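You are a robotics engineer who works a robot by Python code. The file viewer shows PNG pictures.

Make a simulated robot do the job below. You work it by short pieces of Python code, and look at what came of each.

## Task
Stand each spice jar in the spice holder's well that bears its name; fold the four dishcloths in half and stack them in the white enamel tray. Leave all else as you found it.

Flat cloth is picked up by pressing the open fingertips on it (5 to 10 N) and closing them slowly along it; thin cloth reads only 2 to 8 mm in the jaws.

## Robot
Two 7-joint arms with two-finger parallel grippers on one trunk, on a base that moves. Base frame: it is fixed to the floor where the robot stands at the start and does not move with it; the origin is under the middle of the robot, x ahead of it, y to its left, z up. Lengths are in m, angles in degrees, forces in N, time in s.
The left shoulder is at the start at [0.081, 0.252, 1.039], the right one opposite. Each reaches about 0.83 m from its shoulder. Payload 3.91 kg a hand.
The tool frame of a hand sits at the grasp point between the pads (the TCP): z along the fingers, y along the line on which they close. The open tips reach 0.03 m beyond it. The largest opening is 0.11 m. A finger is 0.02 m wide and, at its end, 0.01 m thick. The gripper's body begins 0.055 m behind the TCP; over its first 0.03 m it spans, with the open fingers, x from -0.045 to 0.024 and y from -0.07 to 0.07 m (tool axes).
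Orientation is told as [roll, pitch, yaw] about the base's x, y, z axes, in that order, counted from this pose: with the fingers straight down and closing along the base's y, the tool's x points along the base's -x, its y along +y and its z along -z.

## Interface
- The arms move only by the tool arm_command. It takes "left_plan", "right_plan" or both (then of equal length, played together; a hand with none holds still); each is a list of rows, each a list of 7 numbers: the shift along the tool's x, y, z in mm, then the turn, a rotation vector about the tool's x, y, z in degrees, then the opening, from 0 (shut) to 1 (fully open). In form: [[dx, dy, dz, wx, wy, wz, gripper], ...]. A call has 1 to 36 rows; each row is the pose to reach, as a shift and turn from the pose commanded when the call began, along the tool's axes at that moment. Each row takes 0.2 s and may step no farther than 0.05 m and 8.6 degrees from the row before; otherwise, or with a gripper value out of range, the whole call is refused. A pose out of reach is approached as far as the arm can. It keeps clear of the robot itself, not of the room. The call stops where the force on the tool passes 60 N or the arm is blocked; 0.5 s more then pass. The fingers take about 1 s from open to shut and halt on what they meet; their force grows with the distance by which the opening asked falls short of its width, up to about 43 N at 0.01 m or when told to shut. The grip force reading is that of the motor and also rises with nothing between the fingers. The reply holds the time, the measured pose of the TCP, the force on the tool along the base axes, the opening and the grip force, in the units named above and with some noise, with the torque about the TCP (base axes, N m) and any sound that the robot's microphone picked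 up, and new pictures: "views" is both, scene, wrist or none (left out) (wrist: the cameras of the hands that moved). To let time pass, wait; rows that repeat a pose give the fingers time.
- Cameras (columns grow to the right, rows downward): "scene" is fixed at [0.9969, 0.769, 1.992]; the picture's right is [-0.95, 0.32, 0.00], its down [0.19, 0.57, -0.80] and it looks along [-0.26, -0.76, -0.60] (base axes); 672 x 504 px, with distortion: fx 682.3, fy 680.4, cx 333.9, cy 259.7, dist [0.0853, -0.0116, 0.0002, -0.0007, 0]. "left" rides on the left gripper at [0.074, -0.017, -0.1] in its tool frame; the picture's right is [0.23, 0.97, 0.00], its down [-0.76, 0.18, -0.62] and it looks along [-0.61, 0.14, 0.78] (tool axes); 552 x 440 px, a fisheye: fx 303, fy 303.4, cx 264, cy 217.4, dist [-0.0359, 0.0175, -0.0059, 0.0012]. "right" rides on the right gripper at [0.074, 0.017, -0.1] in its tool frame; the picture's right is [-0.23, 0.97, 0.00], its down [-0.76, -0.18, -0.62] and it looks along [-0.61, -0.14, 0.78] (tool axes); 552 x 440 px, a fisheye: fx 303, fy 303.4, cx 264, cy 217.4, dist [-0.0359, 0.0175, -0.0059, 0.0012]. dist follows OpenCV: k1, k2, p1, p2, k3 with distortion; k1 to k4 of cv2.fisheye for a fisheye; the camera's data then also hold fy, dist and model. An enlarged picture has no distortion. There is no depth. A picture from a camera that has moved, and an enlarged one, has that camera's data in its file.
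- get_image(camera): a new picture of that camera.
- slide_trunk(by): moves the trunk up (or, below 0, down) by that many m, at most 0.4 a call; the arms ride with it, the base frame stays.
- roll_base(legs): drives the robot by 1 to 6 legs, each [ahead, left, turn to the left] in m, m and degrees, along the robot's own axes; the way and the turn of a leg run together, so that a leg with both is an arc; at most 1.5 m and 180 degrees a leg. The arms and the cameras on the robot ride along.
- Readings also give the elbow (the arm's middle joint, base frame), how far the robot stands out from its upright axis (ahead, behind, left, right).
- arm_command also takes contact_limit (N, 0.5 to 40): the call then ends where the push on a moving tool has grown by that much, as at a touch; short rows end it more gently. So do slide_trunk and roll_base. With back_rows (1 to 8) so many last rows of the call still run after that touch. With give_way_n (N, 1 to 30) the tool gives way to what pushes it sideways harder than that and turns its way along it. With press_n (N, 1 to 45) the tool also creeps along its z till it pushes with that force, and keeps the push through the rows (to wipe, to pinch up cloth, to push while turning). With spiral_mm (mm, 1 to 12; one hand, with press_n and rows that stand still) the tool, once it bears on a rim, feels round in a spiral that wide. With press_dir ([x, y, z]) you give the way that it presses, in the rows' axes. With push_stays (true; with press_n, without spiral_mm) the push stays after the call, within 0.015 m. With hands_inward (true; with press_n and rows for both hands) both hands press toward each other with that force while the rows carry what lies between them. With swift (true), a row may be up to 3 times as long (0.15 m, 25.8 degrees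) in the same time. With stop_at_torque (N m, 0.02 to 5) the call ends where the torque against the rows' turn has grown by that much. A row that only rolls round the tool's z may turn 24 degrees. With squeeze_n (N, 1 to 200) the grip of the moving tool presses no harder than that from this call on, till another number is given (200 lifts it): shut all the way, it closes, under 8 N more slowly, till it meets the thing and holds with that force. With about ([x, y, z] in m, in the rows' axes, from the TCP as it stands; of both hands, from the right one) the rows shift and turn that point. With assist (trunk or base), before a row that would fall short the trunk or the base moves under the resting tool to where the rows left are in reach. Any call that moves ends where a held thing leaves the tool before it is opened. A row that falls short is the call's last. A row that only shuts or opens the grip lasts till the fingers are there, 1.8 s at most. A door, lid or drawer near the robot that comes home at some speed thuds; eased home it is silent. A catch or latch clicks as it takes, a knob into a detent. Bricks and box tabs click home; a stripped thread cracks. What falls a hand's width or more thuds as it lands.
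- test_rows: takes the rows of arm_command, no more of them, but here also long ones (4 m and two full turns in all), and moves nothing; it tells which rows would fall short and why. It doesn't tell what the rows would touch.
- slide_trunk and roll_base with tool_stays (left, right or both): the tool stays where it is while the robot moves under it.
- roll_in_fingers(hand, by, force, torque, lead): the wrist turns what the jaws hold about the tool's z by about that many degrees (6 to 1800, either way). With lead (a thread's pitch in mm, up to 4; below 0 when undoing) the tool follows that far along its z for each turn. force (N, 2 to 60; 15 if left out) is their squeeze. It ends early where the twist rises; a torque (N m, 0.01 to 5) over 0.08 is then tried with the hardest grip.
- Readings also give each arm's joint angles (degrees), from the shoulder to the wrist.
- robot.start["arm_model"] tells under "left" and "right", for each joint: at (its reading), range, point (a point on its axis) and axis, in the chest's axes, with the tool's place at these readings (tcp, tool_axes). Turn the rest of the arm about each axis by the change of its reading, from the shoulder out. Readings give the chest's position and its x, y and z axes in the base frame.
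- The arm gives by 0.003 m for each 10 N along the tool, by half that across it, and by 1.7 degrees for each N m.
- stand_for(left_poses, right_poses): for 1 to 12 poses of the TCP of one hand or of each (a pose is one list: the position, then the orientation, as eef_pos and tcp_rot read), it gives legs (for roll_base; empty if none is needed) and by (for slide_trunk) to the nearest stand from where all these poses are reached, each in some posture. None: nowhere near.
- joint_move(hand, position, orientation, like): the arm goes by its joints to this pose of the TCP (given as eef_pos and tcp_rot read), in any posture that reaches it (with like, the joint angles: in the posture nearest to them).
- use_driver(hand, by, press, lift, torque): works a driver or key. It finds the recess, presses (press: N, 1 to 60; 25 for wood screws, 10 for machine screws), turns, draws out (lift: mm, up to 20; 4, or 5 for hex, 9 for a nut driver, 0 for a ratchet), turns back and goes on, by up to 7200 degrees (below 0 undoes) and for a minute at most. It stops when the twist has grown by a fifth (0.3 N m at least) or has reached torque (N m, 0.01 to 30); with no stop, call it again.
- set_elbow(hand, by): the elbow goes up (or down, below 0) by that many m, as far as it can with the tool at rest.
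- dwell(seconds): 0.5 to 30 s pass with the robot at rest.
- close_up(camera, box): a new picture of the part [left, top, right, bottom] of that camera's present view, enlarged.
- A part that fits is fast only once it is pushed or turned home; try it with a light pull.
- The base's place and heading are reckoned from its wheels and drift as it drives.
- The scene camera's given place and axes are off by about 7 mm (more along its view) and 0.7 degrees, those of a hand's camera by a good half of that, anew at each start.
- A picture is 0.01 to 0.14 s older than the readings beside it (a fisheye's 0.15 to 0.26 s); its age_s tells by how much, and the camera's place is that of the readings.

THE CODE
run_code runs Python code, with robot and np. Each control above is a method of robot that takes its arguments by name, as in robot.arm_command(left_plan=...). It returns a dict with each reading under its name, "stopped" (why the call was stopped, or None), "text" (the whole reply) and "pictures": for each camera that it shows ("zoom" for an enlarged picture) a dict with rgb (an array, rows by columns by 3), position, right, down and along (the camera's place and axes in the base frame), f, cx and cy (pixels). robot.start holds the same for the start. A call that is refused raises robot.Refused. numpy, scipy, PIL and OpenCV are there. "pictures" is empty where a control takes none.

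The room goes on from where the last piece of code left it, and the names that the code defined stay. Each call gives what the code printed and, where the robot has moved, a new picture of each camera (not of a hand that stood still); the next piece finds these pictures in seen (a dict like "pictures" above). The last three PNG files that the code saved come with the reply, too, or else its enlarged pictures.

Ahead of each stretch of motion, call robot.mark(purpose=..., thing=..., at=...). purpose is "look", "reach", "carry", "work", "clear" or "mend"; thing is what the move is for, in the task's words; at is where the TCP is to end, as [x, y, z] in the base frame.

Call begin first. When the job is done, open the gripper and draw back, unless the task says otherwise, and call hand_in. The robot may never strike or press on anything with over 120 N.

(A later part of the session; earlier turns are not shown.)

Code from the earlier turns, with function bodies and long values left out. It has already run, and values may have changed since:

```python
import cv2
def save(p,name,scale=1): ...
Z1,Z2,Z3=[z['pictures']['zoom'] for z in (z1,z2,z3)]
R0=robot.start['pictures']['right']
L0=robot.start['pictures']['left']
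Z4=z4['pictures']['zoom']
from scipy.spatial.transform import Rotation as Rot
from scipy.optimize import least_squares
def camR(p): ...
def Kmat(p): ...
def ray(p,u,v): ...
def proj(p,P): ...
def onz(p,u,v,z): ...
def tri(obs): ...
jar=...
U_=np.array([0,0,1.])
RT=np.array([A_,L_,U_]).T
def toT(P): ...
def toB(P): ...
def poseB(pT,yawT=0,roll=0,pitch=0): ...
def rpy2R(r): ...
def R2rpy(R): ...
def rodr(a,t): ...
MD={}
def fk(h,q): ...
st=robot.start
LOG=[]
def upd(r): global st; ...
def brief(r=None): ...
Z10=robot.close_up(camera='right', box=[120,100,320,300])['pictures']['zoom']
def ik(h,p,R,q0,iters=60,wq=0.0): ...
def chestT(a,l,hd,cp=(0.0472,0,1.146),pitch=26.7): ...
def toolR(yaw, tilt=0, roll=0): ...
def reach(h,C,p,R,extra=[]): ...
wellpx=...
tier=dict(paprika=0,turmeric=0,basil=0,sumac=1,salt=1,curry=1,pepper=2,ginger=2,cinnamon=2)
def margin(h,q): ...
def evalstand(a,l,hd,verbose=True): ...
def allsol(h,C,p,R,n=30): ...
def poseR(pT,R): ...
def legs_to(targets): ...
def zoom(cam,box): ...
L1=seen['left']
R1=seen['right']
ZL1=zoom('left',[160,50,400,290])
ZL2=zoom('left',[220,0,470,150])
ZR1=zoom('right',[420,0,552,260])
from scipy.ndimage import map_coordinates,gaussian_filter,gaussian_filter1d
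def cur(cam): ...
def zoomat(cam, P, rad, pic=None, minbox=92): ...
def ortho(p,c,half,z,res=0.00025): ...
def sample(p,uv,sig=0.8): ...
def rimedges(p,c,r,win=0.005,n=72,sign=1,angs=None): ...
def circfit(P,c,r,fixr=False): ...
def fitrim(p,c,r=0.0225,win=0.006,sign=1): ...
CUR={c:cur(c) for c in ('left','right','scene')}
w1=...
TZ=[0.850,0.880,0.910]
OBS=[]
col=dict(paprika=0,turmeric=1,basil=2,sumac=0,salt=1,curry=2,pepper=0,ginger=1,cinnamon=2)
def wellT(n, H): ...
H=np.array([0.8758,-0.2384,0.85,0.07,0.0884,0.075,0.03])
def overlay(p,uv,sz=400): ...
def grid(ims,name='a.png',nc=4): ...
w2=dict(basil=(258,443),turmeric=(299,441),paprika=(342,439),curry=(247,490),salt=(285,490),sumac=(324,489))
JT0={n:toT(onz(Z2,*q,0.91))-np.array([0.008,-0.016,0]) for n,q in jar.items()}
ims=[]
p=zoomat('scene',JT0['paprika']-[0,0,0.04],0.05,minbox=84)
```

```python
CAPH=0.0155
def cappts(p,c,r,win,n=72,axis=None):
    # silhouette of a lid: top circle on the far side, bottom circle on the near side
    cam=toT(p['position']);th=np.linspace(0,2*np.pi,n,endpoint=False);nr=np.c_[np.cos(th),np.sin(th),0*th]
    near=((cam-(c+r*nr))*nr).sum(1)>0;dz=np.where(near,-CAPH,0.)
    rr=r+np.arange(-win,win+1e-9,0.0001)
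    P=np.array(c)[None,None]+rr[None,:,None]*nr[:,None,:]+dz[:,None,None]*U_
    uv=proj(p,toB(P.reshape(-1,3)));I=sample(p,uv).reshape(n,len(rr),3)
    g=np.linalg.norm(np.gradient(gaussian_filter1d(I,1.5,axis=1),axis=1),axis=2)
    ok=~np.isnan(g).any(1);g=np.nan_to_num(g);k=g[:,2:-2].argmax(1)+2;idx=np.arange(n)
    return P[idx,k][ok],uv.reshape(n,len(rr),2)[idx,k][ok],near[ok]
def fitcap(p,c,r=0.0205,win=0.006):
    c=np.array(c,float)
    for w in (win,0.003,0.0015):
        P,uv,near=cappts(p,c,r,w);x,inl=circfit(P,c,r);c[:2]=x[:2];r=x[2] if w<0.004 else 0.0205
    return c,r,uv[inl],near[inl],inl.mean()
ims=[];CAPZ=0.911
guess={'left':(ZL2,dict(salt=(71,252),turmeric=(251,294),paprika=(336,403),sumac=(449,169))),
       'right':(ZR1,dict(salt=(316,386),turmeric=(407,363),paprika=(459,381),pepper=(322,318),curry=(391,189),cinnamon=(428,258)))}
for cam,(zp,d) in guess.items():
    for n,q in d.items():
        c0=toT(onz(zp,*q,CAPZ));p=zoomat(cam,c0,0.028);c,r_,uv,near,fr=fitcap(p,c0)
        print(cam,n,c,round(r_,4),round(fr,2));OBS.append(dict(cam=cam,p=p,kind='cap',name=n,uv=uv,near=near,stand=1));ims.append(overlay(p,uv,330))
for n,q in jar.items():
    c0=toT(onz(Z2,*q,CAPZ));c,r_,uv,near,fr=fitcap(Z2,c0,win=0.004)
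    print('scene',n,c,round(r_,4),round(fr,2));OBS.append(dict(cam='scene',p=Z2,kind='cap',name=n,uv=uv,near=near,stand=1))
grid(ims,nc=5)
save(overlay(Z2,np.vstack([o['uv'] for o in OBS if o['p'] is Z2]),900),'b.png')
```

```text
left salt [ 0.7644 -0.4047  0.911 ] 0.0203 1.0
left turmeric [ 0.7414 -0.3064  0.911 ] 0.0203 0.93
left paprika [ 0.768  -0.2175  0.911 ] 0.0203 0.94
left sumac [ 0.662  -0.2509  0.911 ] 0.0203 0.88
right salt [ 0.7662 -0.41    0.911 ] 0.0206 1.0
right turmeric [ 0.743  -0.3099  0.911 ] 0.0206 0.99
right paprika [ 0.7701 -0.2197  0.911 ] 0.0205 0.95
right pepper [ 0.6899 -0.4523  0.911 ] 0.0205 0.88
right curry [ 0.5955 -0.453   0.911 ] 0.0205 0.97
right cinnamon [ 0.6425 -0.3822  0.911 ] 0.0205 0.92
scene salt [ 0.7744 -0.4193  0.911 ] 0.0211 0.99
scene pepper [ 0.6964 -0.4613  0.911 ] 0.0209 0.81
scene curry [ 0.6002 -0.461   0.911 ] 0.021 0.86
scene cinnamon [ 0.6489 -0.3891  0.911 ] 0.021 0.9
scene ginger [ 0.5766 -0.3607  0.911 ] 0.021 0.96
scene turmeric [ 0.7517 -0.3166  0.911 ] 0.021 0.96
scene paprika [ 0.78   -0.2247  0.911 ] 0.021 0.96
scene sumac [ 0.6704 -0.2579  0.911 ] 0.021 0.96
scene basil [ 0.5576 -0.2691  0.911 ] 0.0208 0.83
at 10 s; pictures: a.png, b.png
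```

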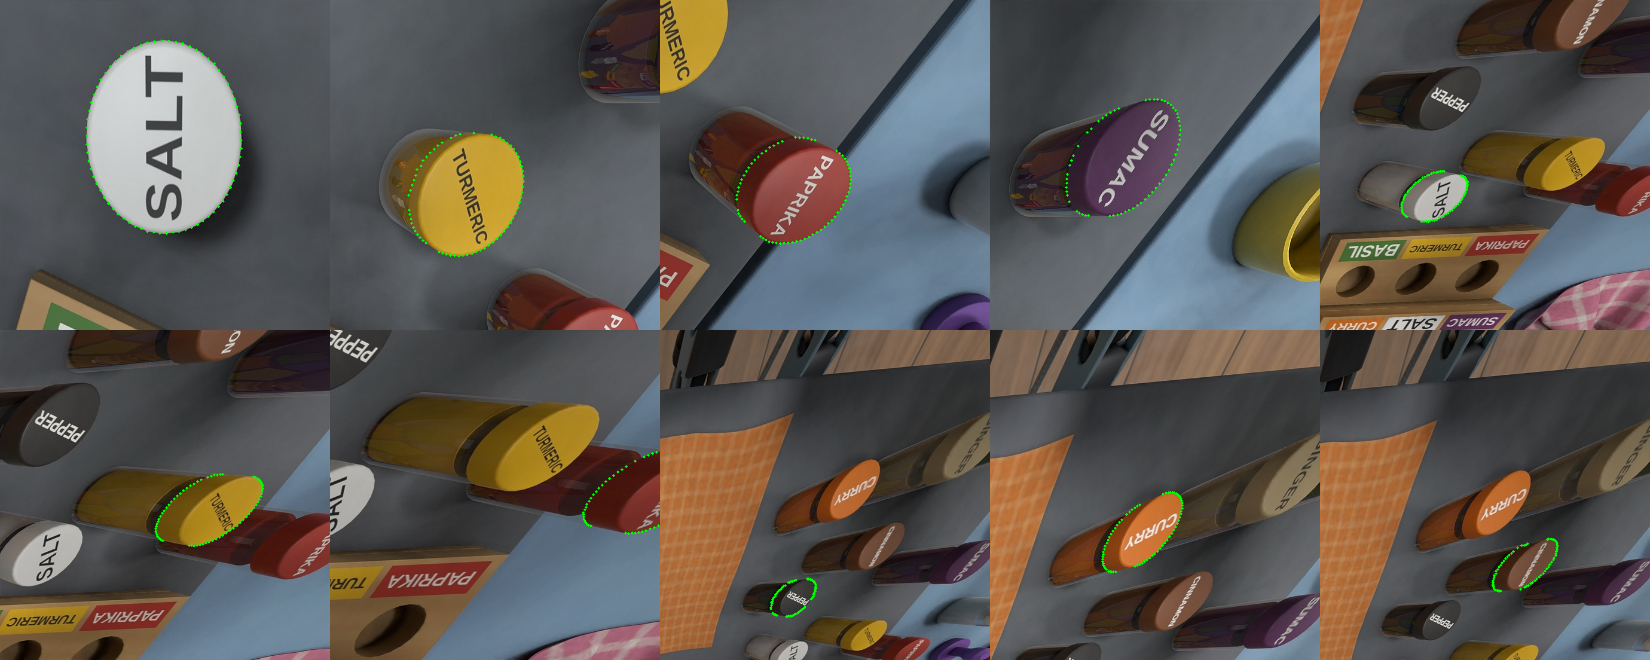

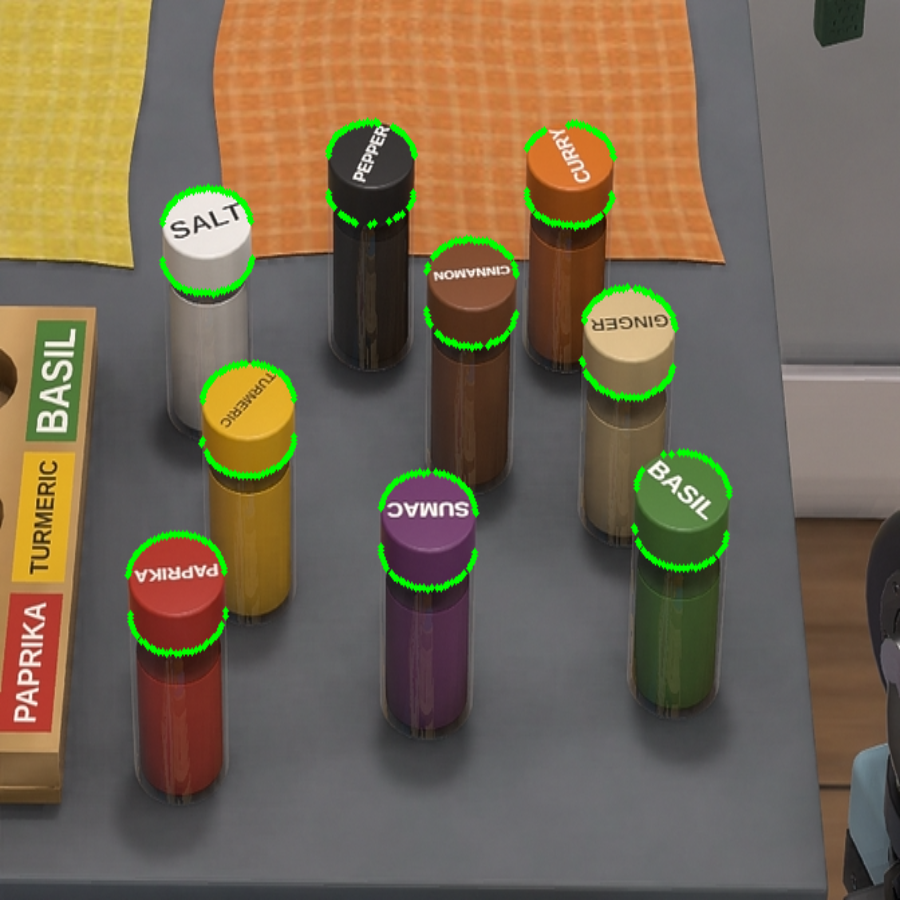

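```python
for zp,d in [(Z4,dict(basil=(437,214),ginger=(273,230),curry=(102,249),cinnamon=(236,317),sumac=(431,354))),
             (Z10,dict(basil=(439,151),ginger=(267,168),curry=(85,190),cinnamon=(222,275),sumac=(434,320),salt=(190,418),turmeric=(336,405),paprika=(463,443)))]:
    for n,q in d.items():
        c0=toT(onz(zp,*q,CAPZ));c,r_,uv,near,fr=fitcap(zp,c0,win=0.004)
        print(n,c,round(r_,4),round(fr,2))
        if fr>0.6: OBS.append(dict(cam='right',p=zp,kind='cap',name=n,uv=uv,near=near,stand=0))
for n,q in dict(basil=(235,465),turmeric=(323,470),paprika=(412,476)).items():
    c,r_,uv,fr=fitrim(Z10,toT(onz(Z10,*q,0.85)));print(n,c,r_,fr);OBS.append(dict(cam='right',p=Z10,kind='well',name=n,uv=uv,stand=0))
names=list(jar)
def vkey(o): return (o['cam'],o['stand'])+tuple(np.round(o['p']['position'],4))
def prep(o,k=14):
    if 'xn' not in o:
        i=np.unique(np.linspace(0,len(o['uv'])-1,k).astype(int));p=o['p'];uv=o['uv'][i]
        o['xn']=np.c_[(uv[:,0]-p['cx'])/p['f'],(uv[:,1]-p['cy'])/p['f'],np.ones(len(uv))];o['nr']=o['near'][i] if 'near' in o else None
        o['C']=toT(p['position']);o['R']=RT.T@Rot.from_matrix(camR(p)).as_matrix()
CAL={};STAND=1
def BA(verbose=True):
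    global H,CAL,JP,RW,RC,CAPZ,CAPH,STO,VN
    for o in OBS: prep(o)
    views=sorted({vkey(o) for o in OBS if o['cam']!='scene'});stands=sorted({o['stand'] for o in OBS}-{STAND})
    x0=[];sg=[];mu=[];ix={}
    def add(k,v,s,m=None):
        v=np.atleast_1d(np.array(v,float));ix[k]=slice(len(x0),len(x0)+len(v));x0.extend(v);sg.extend(np.broadcast_to(s,v.shape));mu.extend(v if m is None else np.broadcast_to(m,v.shape))
    for c in ('left','right'): add(c,CAL.get(c,np.zeros(6)),[.0025]*3+[np.radians(.25)]*3,0)
    add('scene',CAL.get('scene',np.zeros(6)),[.02]*3+[np.radians(.8)]*3,0)
    for s in stands: add(('st',s),np.zeros(3),[.02,.02,.03],0)
    for v in views: add(v,np.zeros(6),[.0004]*3+[np.radians(.06)]*3,0)
    add('H',H,1);add('rw',0.022,1);add('rc',0.0205,1);add('cz',CAPZ,1);add('ch',CAPH,1)
    for n in names: add(n,JP[n][:2],1)
    x0=np.array(x0);sg=np.array(sg);mu=np.array(mu)
    def res(x,split=False):
        out=[];cache={}
        for o in OBS:
            k=vkey(o) if 'vk' not in o else o['vk'];o['vk']=k
            if k not in cache:
                d=x[ix[o['cam']]].copy()
                if o['cam']!='scene': d+=x[ix[k]]
                C=o['C']+o['R']@d[:3];R=o['R']@Rot.from_rotvec(d[3:]).as_matrix()
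                if o['cam']!='scene' and o['stand']!=STAND:
                    s=x[ix[('st',o['stand'])]];Rz=rodr(U_,s[2]);c0=np.array([.8,-.35,0]);C=Rz@(C-c0)+c0+[s[0],s[1],0];R=Rz@R
                cache[k]=(C,R)
            C,R=cache[k];D=o['xn']@R.T
            if o['kind']=='well': c=wellT(o['name'],x[ix['H']]);z=c[2];r=x[ix['rw']][0]
            else: c=x[ix[o['name']]];z=x[ix['cz']][0]-o['nr']*x[ix['ch']][0];r=x[ix['rc']][0]
            t=(z-C[2])/D[:,2];P=C+D*t[:,None]
            out.append((np.linalg.norm(P[:,:2]-c[:2],axis=1)-r)/(0.0003 if o['cam']!='scene' else 0.0006))
        if split: return out
        return np.r_[np.concatenate(out),(x-mu)/sg]
    s=least_squares(res,x0,x_scale=np.minimum(sg,0.003),loss='linear');x=s.x
    sd=np.sqrt(np.diag(np.linalg.inv(s.jac.T@s.jac)))
    H=x[ix['H']];RW=x[ix['rw']][0];RC=x[ix['rc']][0];CAPZ=x[ix['cz']][0];CAPH=x[ix['ch']][0]
    for c in ('left','right','scene'): CAL[c]=x[ix[c]]
    for n in names: JP[n]=np.r_[x[ix[n]],CAPZ]
    VN={v:x[ix[v]] for v in views}
    if verbose:
        rr=res(x,True);print('rms',np.sqrt(np.mean(np.concatenate(rr)**2)),'worst',sorted([(round(float(np.sqrt(np.mean(r**2))),1),o['cam'],o['kind'],o['name']) for r,o in zip(rr,OBS)])[-3:])
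        for c in ('left','right','scene'): print(c,(CAL[c][:3]*1000).round(1),np.degrees(CAL[c][3:]).round(2),'sd',(sd[ix[c]][:3]*1000).round(1),np.degrees(sd[ix[c]][3:]).round(2))
        print('H',H,'sd',sd[ix['H']][:4]);print('rw,rc,cz,ch',round(RW,4),round(RC,4),round(CAPZ,4),round(CAPH,4))
        for s_ in stands: print('stand',s_,x[ix[('st',s_)]])
        print('view noise max',np.abs(np.array(list(VN.values()))[:,:3]).max()*1000,np.degrees(np.abs(np.array(list(VN.values()))[:,3:]).max()))
JP={n:JT0[n].copy() for n in names}
BA();print(JP)
```

```text
basil [ 0.5505 -0.2641  0.911 ] 0.0205 0.93
ginger [ 0.5694 -0.3529  0.911 ] 0.0205 0.97
curry [ 0.5929 -0.4505  0.911 ] 0.0204 0.71
cinnamon [ 0.6407 -0.3803  0.911 ] 0.0204 0.81
sumac [ 0.6614 -0.2525  0.911 ] 0.0204 0.88
basil [ 0.5503 -0.2634  0.911 ] 0.0205 0.92
ginger [ 0.5688 -0.352   0.911 ] 0.0204 1.0
curry [ 0.592 -0.449  0.911] 0.0203 0.88
cinnamon [ 0.6395 -0.3793  0.911 ] 0.0203 0.89
sumac [ 0.6604 -0.2522  0.911 ] 0.0204 0.89
salt [ 0.7617 -0.408   0.911 ] 0.0203 0.9
turmeric [ 0.7396 -0.3088  0.911 ] 0.0203 0.92
paprika [ 0.7676 -0.2196  0.911 ] 0.0203 0.82
basil [ 0.8756 -0.3931  0.85  ] 0.021770233048642642 0.9861111111111112
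turmeric [ 0.8763 -0.3181  0.85  ] 0.02181343096878251 1.0
paprika [ 0.8768 -0.2429  0.85  ] 0.02170191961545932 0.875
rms 0.46267968318690283 worst [(0.8, 'right', 'well', 'sumac'), (0.9, 'right', 'cap', 'paprika'), (0.9, 'right', 'well', 'paprika')]
left [-2.8  0.9 -1.8] [ 0.2  -0.19 -0.08] sd [1.9 1.8 1.8] [0.08 0.12 0.14]
right [ 3.1 -1.6  1.1] [ 0.   -0.13 -0.07] sd [2.  1.8 1.8] [0.05 0.11 0.13]
scene [22.1 -6.1 29.7] [-0.41 -0.44 -0.34] sd [5.1 2.8 8.4] [0.04 0.14 0.1 ]
H [ 0.8764 -0.2428  0.8504  0.1661  0.0889  0.075   0.0296] sd [0.0022 0.0025 0.0025 0.1636]
rw,rc,cz,ch 0.0218 0.0205 0.9093 0.0152
stand 0 [ 0.0015 -0.0021  0.0071]
view noise max 0.6937763197099817 0.12142287666363007
{'salt': array([ 0.7648, -0.4089,  0.9093]), 'pepper': array([ 0.6887, -0.4506,  0.9093]), 'curry': array([ 0.5945, -0.4514,  0.9093]), 'cinnamon': array([ 0.6416, -0.381 ,  0.9093]), 'ginger': array([ 0.5703, -0.3542,  0.9093]), 'turmeric': array([ 0.7416, -0.3095,  0.9093]), 'paprika': array([ 0.7686, -0.22  ,  0.9093]), 'sumac': array([ 0.6613, -0.2533,  0.9093]), 'basil': array([ 0.5508, -0.2655,  0.9093])}
at 10 s; pictures: none, as the robot has not moved
```

```python
from scipy.spatial.transform import Slerp
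from scipy.interpolate import PchipInterpolator,CubicSpline
def tcp(h,r=None):
    r=r or st
    return toT(r[h+'_eef_pos']),RT.T@rpy2R(r[h+'_tcp_rot'])
GR={'left':1.0,'right':1.0}
def dense(p0,R0,g0,way,blend=0.04):
    # way: list of (pos,R or None,grip or None[,blend]); corners rounded by quadratic Beziers
    P=[np.array(p0)]+[np.array(w[0],float) for w in way];Rs=[R0];G=[g0]
    for w in way: Rs.append(w[1] if w[1] is not None else Rs[-1]);G.append(w[2] if w[2] is not None else G[-1])
    n=len(way);U=np.linspace(0,n,200*n+1);P=np.array(P)
    X=np.array([np.interp(U,np.arange(n+1),P[:,k]) for k in range(3)]).T
    for i in range(1,n):
        b=way[i-1][3] if len(way[i-1])>3 else blend
        l1=np.linalg.norm(P[i]-P[i-1]);l2=np.linalg.norm(P[i+1]-P[i])
        if min(l1,l2)<1e-6 or b<=0: continue
        f1=min(b/l1,0.5 if i>1 else 0.9);f2=min(b/l2,0.5 if i<n-1 else 0.9)
        m=(U>=i-f1)&(U<=i+f2);t=np.where(U[m]<=i,0.5*(U[m]-(i-f1))/f1,0.5+0.5*(U[m]-i)/f2)[:,None]
        A=P[i]+(P[i-1]-P[i])*f1;B=P[i]+(P[i+1]-P[i])*f2;X[m]=(1-t)**2*A+2*t*(1-t)*P[i]+t**2*B
    RR=Slerp(np.arange(n+1),Rot.from_matrix(Rs))(U);GG=np.interp(U,np.arange(n+1),G)
    return U,X,RR,GG
def timing(paths,v=0.035,w=6.5,acc=0.012,vend=None,nmax=36):
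    U=paths[0][0];ds=np.zeros(len(U)-1)
    for _,X,RR,_g in paths:
        d=np.linalg.norm(np.diff(X,axis=0),axis=1);a=np.degrees((RR[:-1].inv()*RR[1:]).magnitude())
        ds=np.maximum(ds,np.maximum(d,a*v/w))
    ds=np.maximum(ds,1e-7);s=np.r_[0,np.cumsum(ds)];Ltot=s[-1];sm=(s[1:]+s[:-1])/2
    vv=np.minimum(v,np.minimum(np.sqrt(2*acc*sm+0.002**2),np.sqrt(2*(vend or acc)*(Ltot-sm)+0.002**2)))
    t=np.r_[0,np.cumsum(ds/vv)];N=int(min(nmax,max(1,np.ceil(t[-1]))))
    return np.clip(np.searchsorted(t,np.linspace(0,t[-1],N+1)[1:]),0,len(U)-1)
def torows(h,poses):
    p0,R0=tcp(h)
    return [[*map(float,(R0.T@(p-p0)*1000).round(2)),*map(float,np.degrees(Rot.from_matrix(R0.T@R).as_rotvec()).round(3)),float(round(np.clip(g,0,1),4))] for p,R,g in poses]
def plan(ways,**kw):
    blend=kw.pop('blend',0.04)
    paths={h:dense(*tcp(h),GR[h],w,blend) for h,w in ways.items()}
    idx=timing(list(paths.values()),**kw)
    return {h:[(pa[1][i],pa[2][i].as_matrix(),pa[3][i]) for i in idx] for h,pa in paths.items()}
def test(pl):
    r=robot.test_rows(**{h+'_plan':torows(h,ps) for h,ps in pl.items()});print('rows',len(list(pl.values())[0]),r['text']);return r
def run(pl,purpose=None,thing=None,show=True,**kw):
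    if purpose:
        robot.mark(purpose=purpose,thing=thing,at=[float(x) for x in toB(list(pl.values())[0][-1][0])])
    r=upd(robot.arm_command(**{h+'_plan':torows(h,ps) for h,ps in pl.items()},**kw))
    for h,ps in pl.items():
        GR[h]=ps[-1][2]
        if show:
            p,R=tcp(h);print(h,'T',p.round(4),'err mm',((p-ps[-1][0])*1000).round(1),'deg',round(np.degrees(Rot.from_matrix(R.T@ps[-1][1]).magnitude()),2),'F',toT(r[h+'_ft_force']).round(1),'w',r[h+'_gripper_width'],'gf',r[h+'_gripper_force'],'elbow',toT(r[h+'_elbow']).round(3),'q',r[h+'_joint angles'])
    if r['stopped']: print('STOPPED',r['stopped'])
    extra=[l for l in r['text'].split('\n') if not l.startswith(('time','left_','right_','trunk travel','robot x','stands out','chest','stops so far'))]
    if extra and show: print(extra)
    return r
def chest_now():
    return toT(st['chest position']),RT.T@np.array(st['chest axes']).T
C=chest_now()
for h in MD: print(h,'shoulder',C[0]+C[1]@MD[h]['pt'][1])
GZ=-0.008
OPEN=0.064/0.11
pj=JP['turmeric']+[0,0,GZ];Rj=toolR(0,8)
pl=plan({'left':[(pj+[-0.005,0,0.075],Rj,OPEN)]});test(pl)
pl2=plan({'left':[(pj+[0,0,0.075],Rj,OPEN),(pj,None,None),(pj+[0,0,0.045],None,None),(wellT('turmeric',H)+[0,0,0.09],toolR(-15,8),None)]});test(pl2)
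```

```text
left shoulder [ 0.3421 -0.1621  1.1372]
right shoulder [ 0.435  -0.6575  1.1372]
rows 8 every row is in reach
rows 14 every row is in reach
at 10 s; pictures: scene
```

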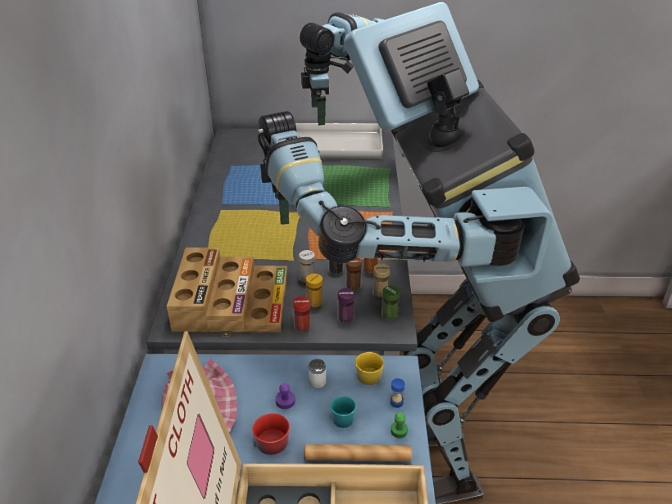

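```python
Rj=toolR(-10,8);pj=JP['turmeric']+[0,0,GZ]
pl=plan({'left':[(pj+[0,0,0.062],Rj,OPEN)]})
r=run(pl,'reach','turmeric jar')
```

```text
left T [ 0.7429 -0.3119  0.9614] err mm [ 1.3 -2.4 -1.9] deg 0.21 F [0.2 0.6 0.4] w 0.064 gf 0.2 elbow [ 0.635 -0.008  1.122] q [113.4, 21.7, -84.2, 113.5, 81.6, -92.7, 70.5]
["left joints allow a turn about the tool's z of: [240.0, -100.0]"]
at 13 s; pictures: scene, left
```

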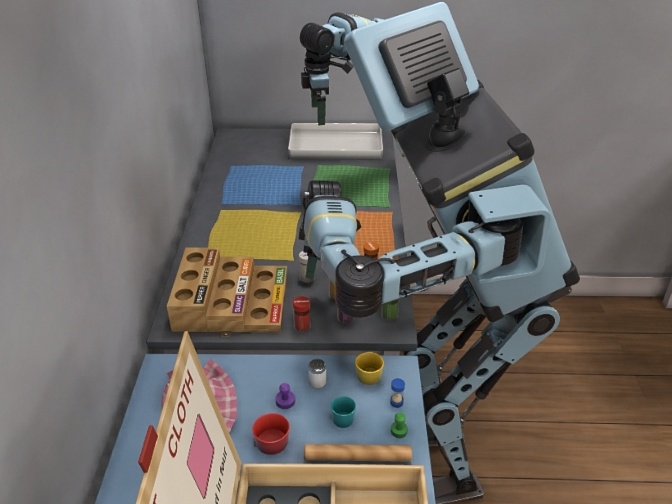

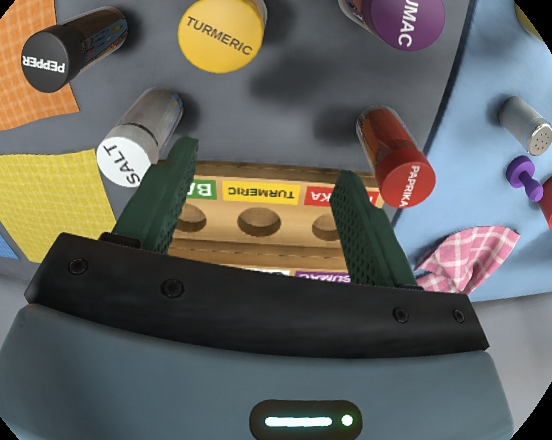

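```python
def corr(p,cam):
    q=dict(p);R=camR(p);d=CAL[cam];R2=R@Rot.from_rotvec(d[3:]).as_matrix()
    q['position']=np.array(p['position'])+R@d[:3];q['right'],q['down'],q['along']=R2.T;return q
def observe(cam,wells=(),caps=(),name='a.png',minfr=0.55):
    CUR[cam]=cur(cam);ims=[];pc=corr(CUR[cam],cam)
    for kind,ns in (('well',wells),('cap',caps)):
        for n in ns:
            c0=wellT(n,H) if kind=='well' else JP[n]
            u=proj(pc,toB(c0))[0]
            if not (-10<u[0]<562 and -10<u[1]<450): print(n,'outside');continue
            p=zoomat(cam,c0,0.028,pc);q=corr(p,cam)
            try:
                if kind=='well': c,r_,uv,fr=fitrim(q,c0,RW,win=0.004);o=dict(uv=uv)
                else: c,r_,uv,near,fr=fitcap(q,c0,win=0.004);o=dict(uv=uv,near=near)
            except Exception as e: print(n,'fail',e);continue
            good=fr>minfr and abs(r_-(RW if kind=='well' else RC))<0.001 and len(uv)>25
            print(kind,n,((c-c0)*1000).round(1)[:2],round(r_,4),round(fr,2),'' if good else 'dropped')
            if good: OBS.append(dict(cam=cam,p=p,kind=kind,name=n,stand=STAND,**o))
            ims.append(overlay(p,uv,330))
    if name and ims: grid(ims,name,nc=min(5,len(ims)))
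observe('left',['turmeric'],['turmeric','salt','paprika','pepper','sumac']);BA()
print(robot.dwell.__doc__ if hasattr(robot.dwell,'__doc__') else '')
print(toT(CUR['left']['position']),tcp('left')[0]+tcp('left')[1]@[0.074,-0.017,-0.1])
```

```text
well turmeric [-2.5  2.2] 0.0217 1.0 
cap turmeric [1.4 2.8] 0.0203 0.46 dropped
cap salt [-2.2  3.7] 0.0203 0.88 
cap paprika [-1.8  1.7] 0.0202 0.9 
cap pepper [-1.6  4.3] 0.0203 0.89 
cap sumac [-0.7  2.4] 0.0203 0.92 
rms 0.4594852085109268 worst [(0.8, 'right', 'well', 'sumac'), (0.9, 'right', 'cap', 'paprika'), (0.9, 'right', 'well', 'paprika')]
left [-3.1  3.5  0.7] [ 0.22 -0.22  0.02] sd [1.3 1.6 1.5] [0.06 0.11 0.11]
right [ 2.8 -0.5  2.1] [ 0.02 -0.23  0.06] sd [1.8 1.7 1.8] [0.05 0.1  0.12]
scene [14.8 -2.4 17.5] [-0.4  -0.3  -0.22] sd [3.9 1.9 4.8] [0.04 0.12 0.09]
H [ 0.8809 -0.2403  0.8476 -0.0178  0.0895  0.0756  0.0298] sd [0.0012 0.0013 0.0019 0.1394]
rw,rc,cz,ch 0.022 0.0207 0.9068 0.0154
stand 0 [0.001  0.0019 0.0067]
view noise max 0.8634346011534114 0.13447592483841997
None
[ 0.6552 -0.3114  1.0518] [ 0.6542 -0.3133  1.0502]
at 13 s; pictures: a.png
```

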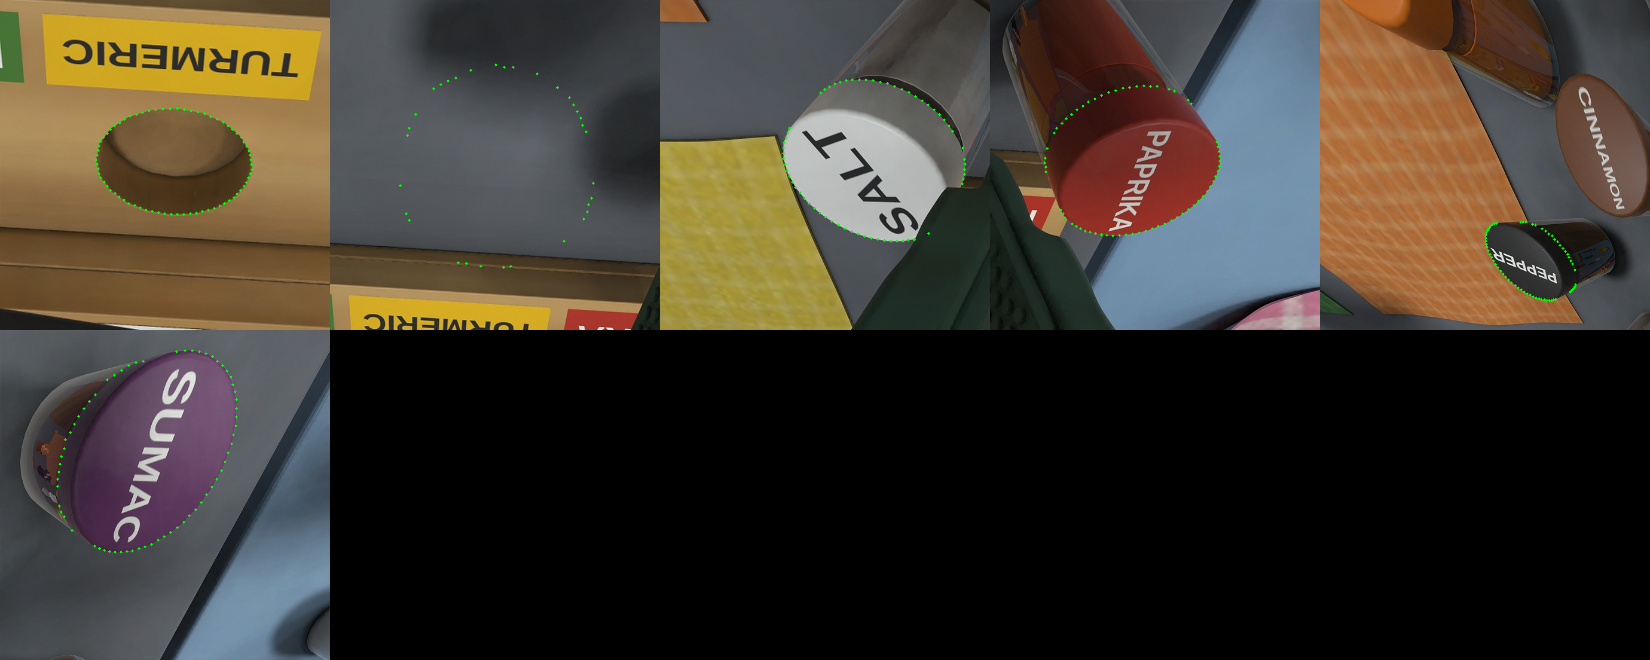

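```python
pc=corr(CUR['left'],'left');c0=toT(onz(pc,220,33,CAPZ));print(c0,JP['turmeric'])
p=zoomat('left',c0,0.035,pc);c,r_,uv,near,fr=fitcap(corr(p,'left'),c0);print(c,r_,fr)
save(overlay(p,uv,552),'a.png')
save(zoom('scene',[270,220,420,340]),'b.png')
save(zoom('right',[440,0,552,150]),'c.png')
```

```text
[ 0.687  -0.3392  0.9068] [ 0.745  -0.307   0.9068]
[ 0.6879 -0.3395  0.9068] 0.02067607248871118 0.875
at 13 s; pictures: a.png, b.png, c.png
```

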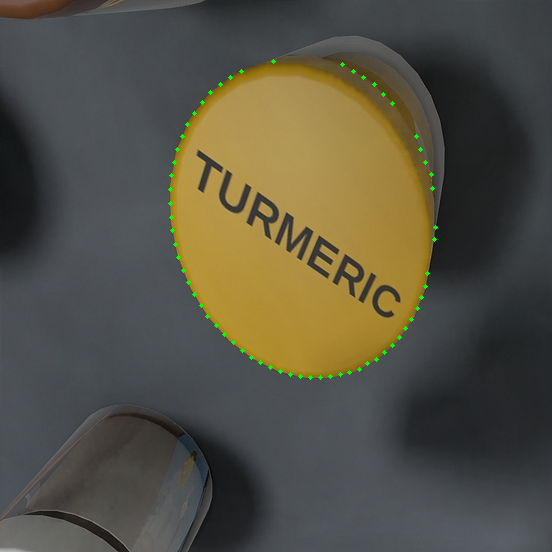

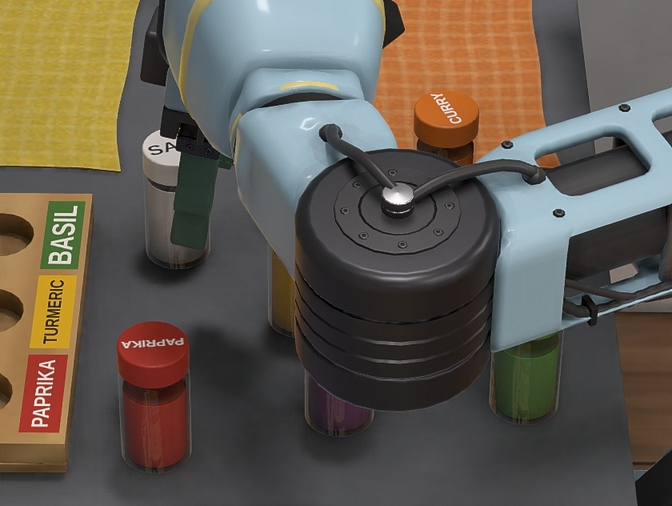

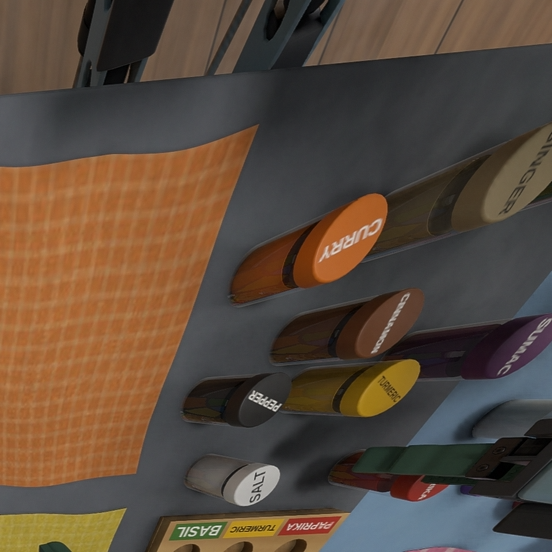

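```python
OBS[:]=[o for o in OBS if not(o['kind']=='cap' and o['name']=='turmeric')]
JP['turmeric']=c.copy();OBS.append(dict(cam='left',p=p,kind='cap',name='turmeric',uv=uv,near=near,stand=1))
r=robot.get_image(camera='left');print(list(r.keys()))
def cur(cam):
    global st
    r=robot.get_image(camera=cam)
    if 'left_eef_pos' in r: st=r
    return r['pictures'][cam]
for i in range(4):
    q=cur('left');print(tcp('left')[0],st['left_tcp_rot'],toT(q['position']),st['time'])
observe('right',[],['turmeric'],name=None);BA();print(JP['turmeric'])
```

```text
['stopped', 'text', 'taken', 'pictures']
[ 0.7429 -0.3119  0.9614] [-0.2, -8.0, -28.9] [ 0.6552 -0.3114  1.0518] 12.5
[ 0.7429 -0.3119  0.9614] [-0.2, -8.0, -28.9] [ 0.6552 -0.3114  1.0518] 12.5
[ 0.7429 -0.3119  0.9614] [-0.2, -8.0, -28.9] [ 0.6552 -0.3114  1.0518] 12.5
[ 0.7429 -0.3119  0.9614] [-0.2, -8.0, -28.9] [ 0.6552 -0.3114  1.0518] 12.5
cap turmeric [ 0.6 -1.2] 0.0207 0.93 
rms 0.4733669896585402 worst [(0.8, 'right', 'well', 'sumac'), (0.9, 'right', 'cap', 'turmeric'), (0.9, 'right', 'well', 'paprika')]
left [-3.1  3.6  0.8] [ 0.21 -0.2   0.05] sd [1.3 1.6 1.5] [0.06 0.11 0.11]
right [ 2.8 -0.5  2.2] [ 0.02 -0.25  0.08] sd [1.8 1.7 1.8] [0.05 0.1  0.12]
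scene [14.2 -2.5 17.1] [-0.4  -0.28 -0.21] sd [3.9 1.9 4.8] [0.04 0.12 0.09]
H [ 0.8811 -0.2402  0.8476 -0.0484  0.0895  0.0756  0.0298] sd [0.0012 0.0013 0.0019 0.1388]
rw,rc,cz,ch 0.022 0.0207 0.9068 0.0154
stand 0 [0.0011 0.0021 0.0068]
view noise max 0.8576720124272855 0.1406718229772082
[ 0.6881 -0.3399  0.9068]
at 13 s; pictures: 103_zoom.png
```

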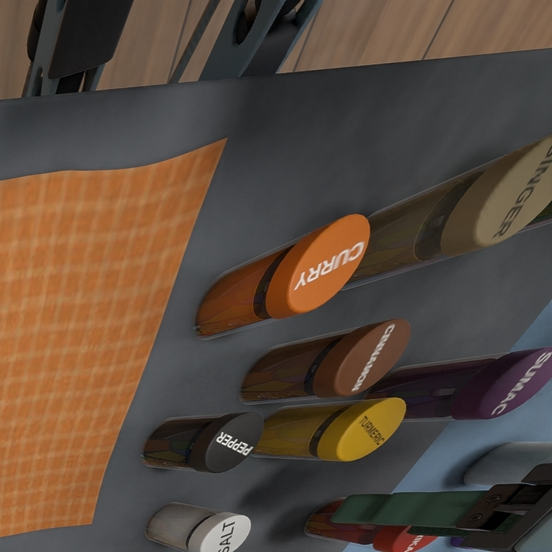

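```python
def mount(h,r,p):
    P,R=np.array(r[h+'_eef_pos']),rpy2R(r[h+'_tcp_rot']);return R.T@(p['position']-P),R.T@camR(p)
for h,r,p in [('left',robot.start,L0),('left',LOG[1],L1),('left',LOG[2],CUR['left']),('right',robot.start,R0),('right',LOG[0],Z10),('right',LOG[1],R1),('right',LOG[2],CUR['right'])]:
    m,R=mount(h,r,p);print(h,(m*1000).round(1),Rot.from_matrix(R).as_euler('xyz',degrees=True).round(2))
print(CUR['right']['position'],R1['position'])
print(LOG[2]['text'])
print(robot.get_image(camera='left')['text'])
```

```text
left [ 72.2 -17.6 -99.8] [-38.53   0.15  76.83]
left [ 73.5 -18.1 -99.1] [-38.62   0.06  76.87]
left [  73.1  -14.9 -101.5] [-38.46   0.    77.02]
right [  72.6   17.6 -100.2] [-38.48  -0.09 102.99]
right [  74.4   17.4 -100.7] [-38.54   0.01 103.21]
right [  73.6   16.9 -100.6] [-38.41  -0.03 103.15]
right [  73.6   16.9 -100.6] [-38.42  -0.03 103.15]
[ 0.3827 -0.9481  1.2602] [ 0.3827 -0.9481  1.2602]
time: 12.5
left_eef_pos: [0.6009, -0.5368, 0.9614]
left_tcp_rot: [-0.2, -8.0, -28.9]
left_ft_force: [0.4, 0.5, 0.4]
left_wrist_torque: [-0.01, 0.03, -0.02]
left_gripper_width: 0.064
left_gripper_force: 0.2
left_joint angles: [113.4, 21.7, -84.2, 113.5, 81.6, -92.7, 70.5]
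left_elbow: [0.5983, -0.2143, 1.1221]
right_eef_pos: [0.4532, -0.9757, 1.1597]
right_tcp_rot: [0.0, -0.1, -8.5]
right_ft_force: [0.2, 0.0, 0.4]
right_wrist_torque: [-0.03, 0.01, -0.03]
right_gripper_width: 0.1097
right_gripper_force: 0.0
right_joint angles: [34.8, 114.7, 14.7, 115.1, 122.5, -98.9, 29.3]
right_elbow: [0.1593, -1.0612, 1.2861]
left joints allow a turn about the tool's z of: [240.0, -100.0]
trunk travel left (down, up): [-0.401, 0.113]
robot x, y, heading: [0.1686, -0.5037, -8.3]
stands out: [0.469, 0.291, 0.406, 0.63]
chest position: [0.2163, -0.5114, 1.1462]
chest axes: [[0.8838, -0.1302, -0.4494], [0.1457, 0.9893, 0.0], [0.4446, -0.0654, 0.8933]]
stops so far: 1
taken
at 13 s; pictures: none, as the robot has not moved
```

```python
MNT={'left':(np.array([0.0737,-0.017,-0.1002]),Rot.from_euler('xyz',[-38.5,0,76.9],degrees=True).as_matrix()),
     'right':(np.array([0.0737,0.017,-0.1002]),Rot.from_euler('xyz',[-38.5,0,103.1],degrees=True).as_matrix())}
def cur(cam): return robot.get_image(camera=cam)['pictures'][cam]
def toolof(h,p):
    R=Rot.from_matrix(camR(p)).as_matrix()@MNT[h][1].T;return toT(np.array(p['position'])-R@MNT[h][0]),RT.T@R
TP={}
def sync(hs=('left','right')):
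    for h in hs: CUR[h]=cur(h);TP[h]=toolof(h,CUR[h])
def tcp(h,r=None): return TP[h]
def upd(r):
    global st
    st=r;LOG.append(r);sync();return r
sync();print(TP)
Rj=toolR(20,8);pj=JP['turmeric']+[0,0,GZ]
pl=plan({'left':[(pj+[0,0,0.048],Rj,OPEN)]});test(pl)
r=run(pl,'reach','turmeric jar')
observe('left',['turmeric','basil','paprika'],['turmeric','salt','paprika','pepper','sumac','cinnamon'])
```

```text
{'left': (array([ 0.7436, -0.3101,  0.9627]), array([[-0.9753,  0.1744,  0.1359],
       [ 0.1723,  0.9847, -0.0274],
       [-0.1386, -0.0033, -0.9903]])), 'right': (array([ 0.7461, -0.7752,  1.16  ]), array([[-0.9834, -0.1813,  0.0002],
       [-0.1813,  0.9834, -0.0002],
       [-0.0002, -0.0002, -1.    ]]))}
rows 8 every row is in reach
left T [ 0.6873 -0.3399  0.9459] err mm [-0.8  0.  -0.9] deg 0.29 F [0.3 0.  0.5] w 0.064 gf 0.0 elbow [ 0.657 -0.043  1.113] q [111.7, 15.4, -86.2, 120.3, 79.7, -98.0, 113.1]
["left joints allow a turn about the tool's z of: [280.0, -60.0]"]
well turmeric [-2.6 -1.4] 0.0226 0.5 dropped
well basil [-3.2 -0.2] 0.0218 0.51 dropped
well paprika [2.5 1.7] 0.0225 0.29 dropped
cap turmeric [-1.5 -0.7] 0.0204 0.83 
cap salt [-2.3 -0.1] 0.0203 0.82 
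cap paprika [-2.4 -2.4] 0.02 0.61 
cap pepper [-1.3  0.4] 0.0205 0.9 
cap sumac [-1.3 -1.6] 0.0204 0.85 
cap cinnamon [-1.2 -0.2] 0.0206 0.79
at 15 s; pictures: scene, left, a.png
```

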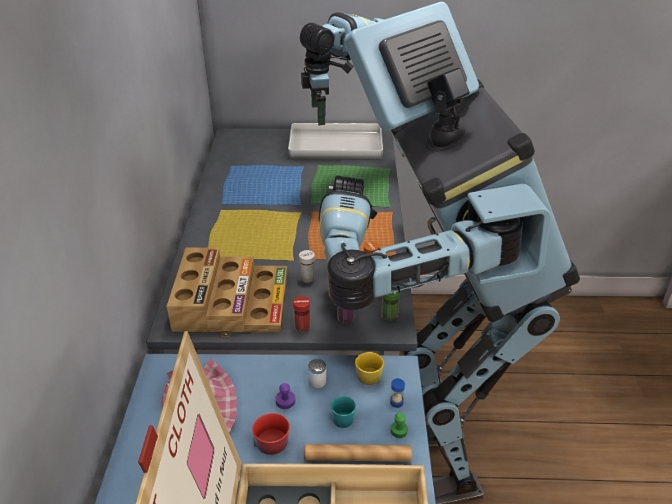

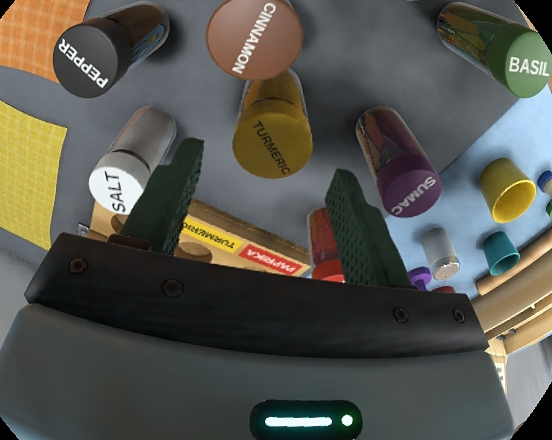

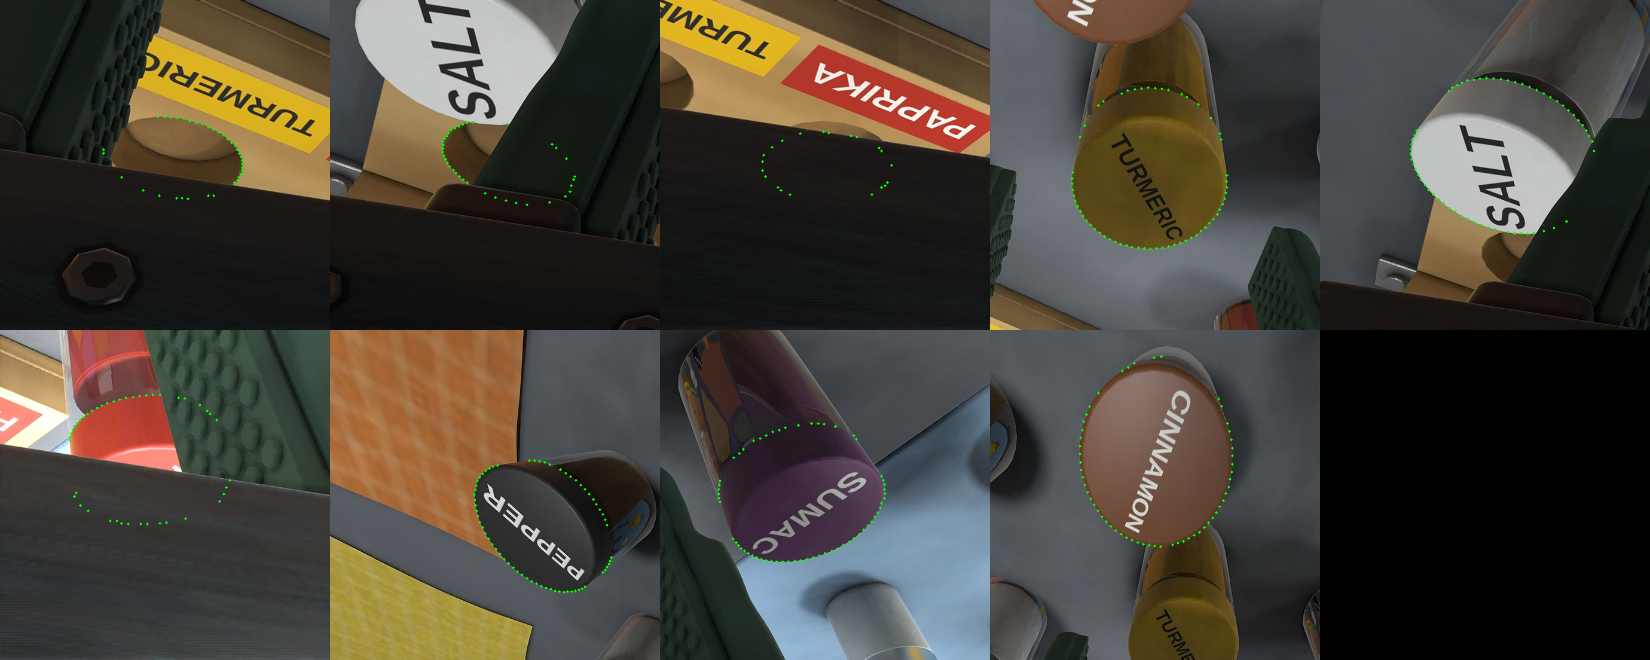

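```python
for i in range(len(OBS)-1,-1,-1):
    if OBS[i]['name']=='paprika' and OBS[i]['kind']=='cap' and OBS[i]['cam']=='left': del OBS[i];break
BA();print(JP['turmeric'])
pj=JP['turmeric']+[0,0,GZ]
pl=plan({'left':[(pj,Rj,OPEN)]},v=0.02,acc=0.008)
pl['left'].append((pj,Rj,0.0))
r=run(pl,'reach','turmeric jar',squeeze_n=20)
```

```text
rms 0.4750698562228055 worst [(0.8, 'right', 'well', 'sumac'), (0.9, 'right', 'cap', 'turmeric'), (0.9, 'right', 'well', 'paprika')]
left [-3.7  3.4  0.8] [ 0.18 -0.2   0.05] sd [1.  1.4 1.4] [0.05 0.1  0.1 ]
right [ 1.3 -0.7  2.3] [ 0.02 -0.24  0.08] sd [1.3 1.5 1.6] [0.05 0.09 0.11]
scene [14.7 -2.2 13.6] [-0.41 -0.3  -0.21] sd [3.9 1.9 4.4] [0.04 0.12 0.08]
H [ 0.8815 -0.2404  0.8465 -0.0398  0.0897  0.0758  0.0299] sd [0.001  0.0011 0.0017 0.1311]
rw,rc,cz,ch 0.0221 0.0207 0.9058 0.0154
stand 0 [0.0001 0.0032 0.0068]
view noise max 0.9093260665995221 0.1468105171600457
[ 0.688  -0.3404  0.9058]
left T [ 0.6885 -0.3405  0.8988] err mm [ 0.5 -0.1  1. ] deg 0.11 F [-0.5  0.2  0.3] w 0.0416 gf 17.0 elbow [ 0.648 -0.039  1.081] q [107.0, 15.8, -90.6, 119.5, 72.9, -94.7, 112.6]
["left joints allow a turn about the tool's z of: [290.0, -60.0]"]
at 18 s; pictures: scene, left
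```

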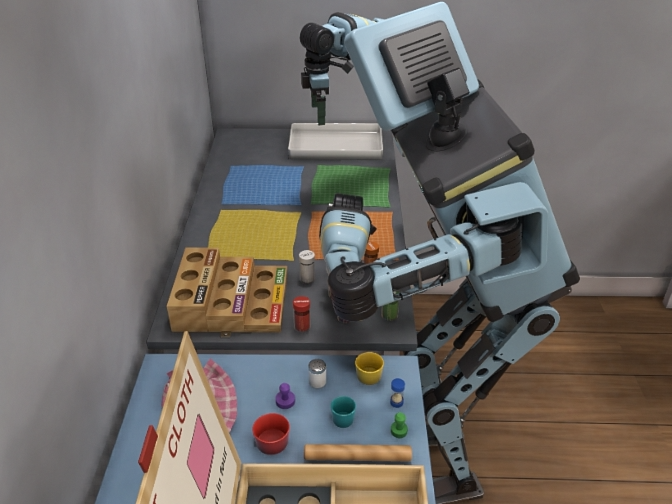

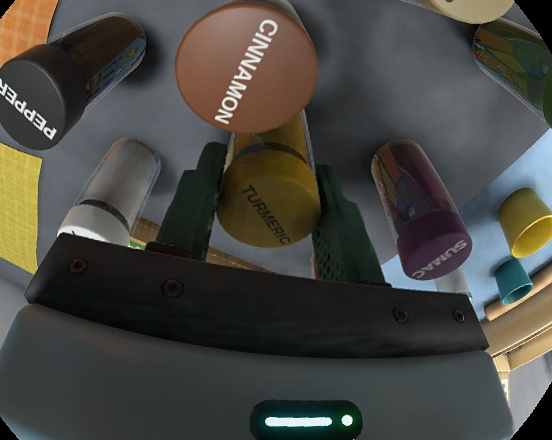

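```python
def inhand(h,n,name='b.png'):
    sync([h]);pc=corr(CUR[h],h);P,R=tcp(h);c0=P-[0,0,GZ] if n is None else JP[n]
    p=zoomat(h,c0,0.026,pc);c,r_,uv,near,fr=fitcap(corr(p,h),c0,win=0.004)
    print('cap',c,round(r_,4),round(fr,2),'in tool mm',(R.T@(c-P)*1000).round(1))
    if name: save(overlay(p,uv,552),name)
    return R.T@(c-P),R.T@U_
HOLD=inhand('left','turmeric')
JH=0.0815
def over(n,R,gap,hold=None):
    hold=hold or HOLD
    return wellT(n,H)+[0,0,gap]+R@hold[1]*JH-R@hold[0]
P,R=tcp('left');tgt=over('turmeric',Rj,0.008);print(tgt)
pl=plan({'left':[(P+[0,0,0.05],Rj,0.0),(tgt+[0,0,0.018],None,None,0.03),(tgt,None,None)]});GR['left']=0.0;test(pl)
r=run(pl,'carry','turmeric jar')
```

```text
cap [ 0.6902 -0.3419  0.9058] 0.0209 0.86 in tool mm [-2.1 -1.9 -6.8]
[ 0.8798 -0.3149  0.929 ]
rows 10 every row is in reach
left T [ 0.8788 -0.3148  0.9275] err mm [-1.   0.1 -1.5] deg 0.17 F [ 0.6  0.  -0.9] w 0.0415 gf 16.5 elbow [ 0.665 -0.083  1.113] q [111.7, 8.6, -86.7, 77.2, 77.0, -89.5, 77.7]
["left joints allow a turn about the tool's z of: [250.0, -110.0]"]
at 20 s; pictures: scene, left, b.png
```

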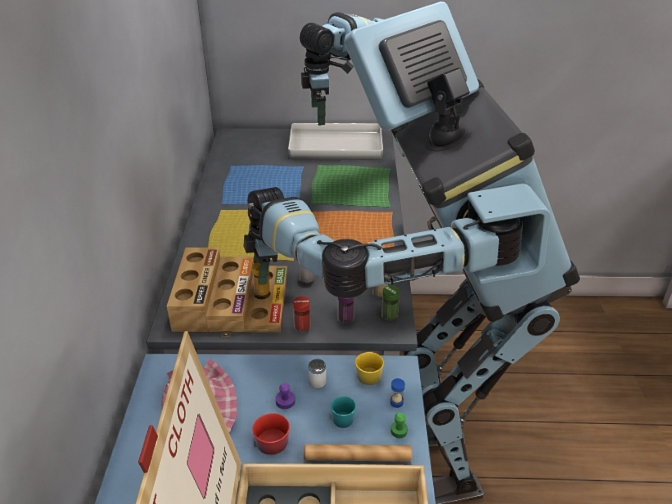

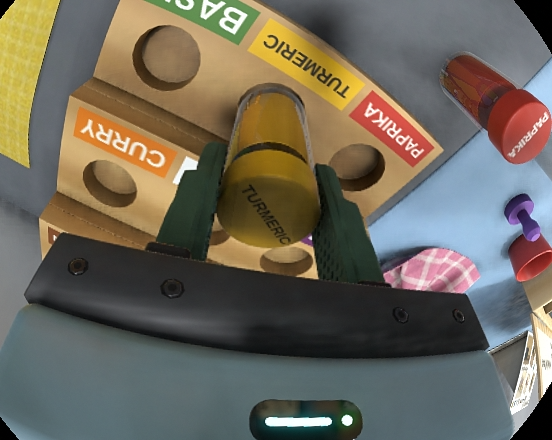

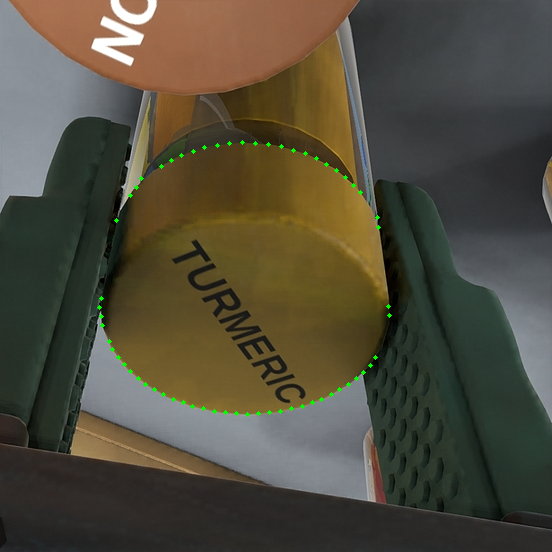

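```python
observe('left',['basil','paprika','curry'],['paprika'],minfr=0.72)
def circ3(c,r,ax=U_,n=120):
    e1=np.cross(ax,[0,1,0]);e1/=np.linalg.norm(e1);e2=np.cross(ax,e1);t=np.linspace(0,2*np.pi,n)
    return c+r*(np.cos(t)[:,None]*e1+np.sin(t)[:,None]*e2)
def drawc(im,p,P,colr,sc=1):
    for u in proj(p,toB(P)): cv2.circle(im,(int(round((u[0]+.5)*sc-.5)),int(round((u[1]+.5)*sc-.5))),1,colr,-1)
def footview(h,n,name='b.png'):
    sync([h]);pc=corr(CUR[h],h);P,R=tcp(h);top=P+R@HOLD[0];ax=R@HOLD[1];foot=top-ax*JH
    p=zoomat(h,[foot,wellT(n,H)],0.026,pc);q=corr(p,h)
    im=cv2.resize(p['rgb'],None,fx=2,fy=2,interpolation=cv2.INTER_CUBIC)
    drawc(im,q,circ3(wellT(n,H),RW),(0,255,0),2);drawc(im,q,circ3(foot,RC,ax),(255,0,255),2);drawc(im,q,circ3(top-ax*CAPH,RC,ax),(0,255,255),2)
    print('foot-well mm',((foot-wellT(n,H))*1000).round(1));save(im,name);return p
PF=footview('left','turmeric')
```

```text
well basil [-0.6  0.7] 0.0218 1.0 
well paprika [-0.8 -1.7] 0.0218 0.83 
well curry [-2.5  0.9] 0.0217 1.0 
cap paprika [ 1.3 -3.3] 0.0201 0.99 
foot-well mm [-0.9 -0.   6.5]
at 20 s; pictures: a.png, b.png
```

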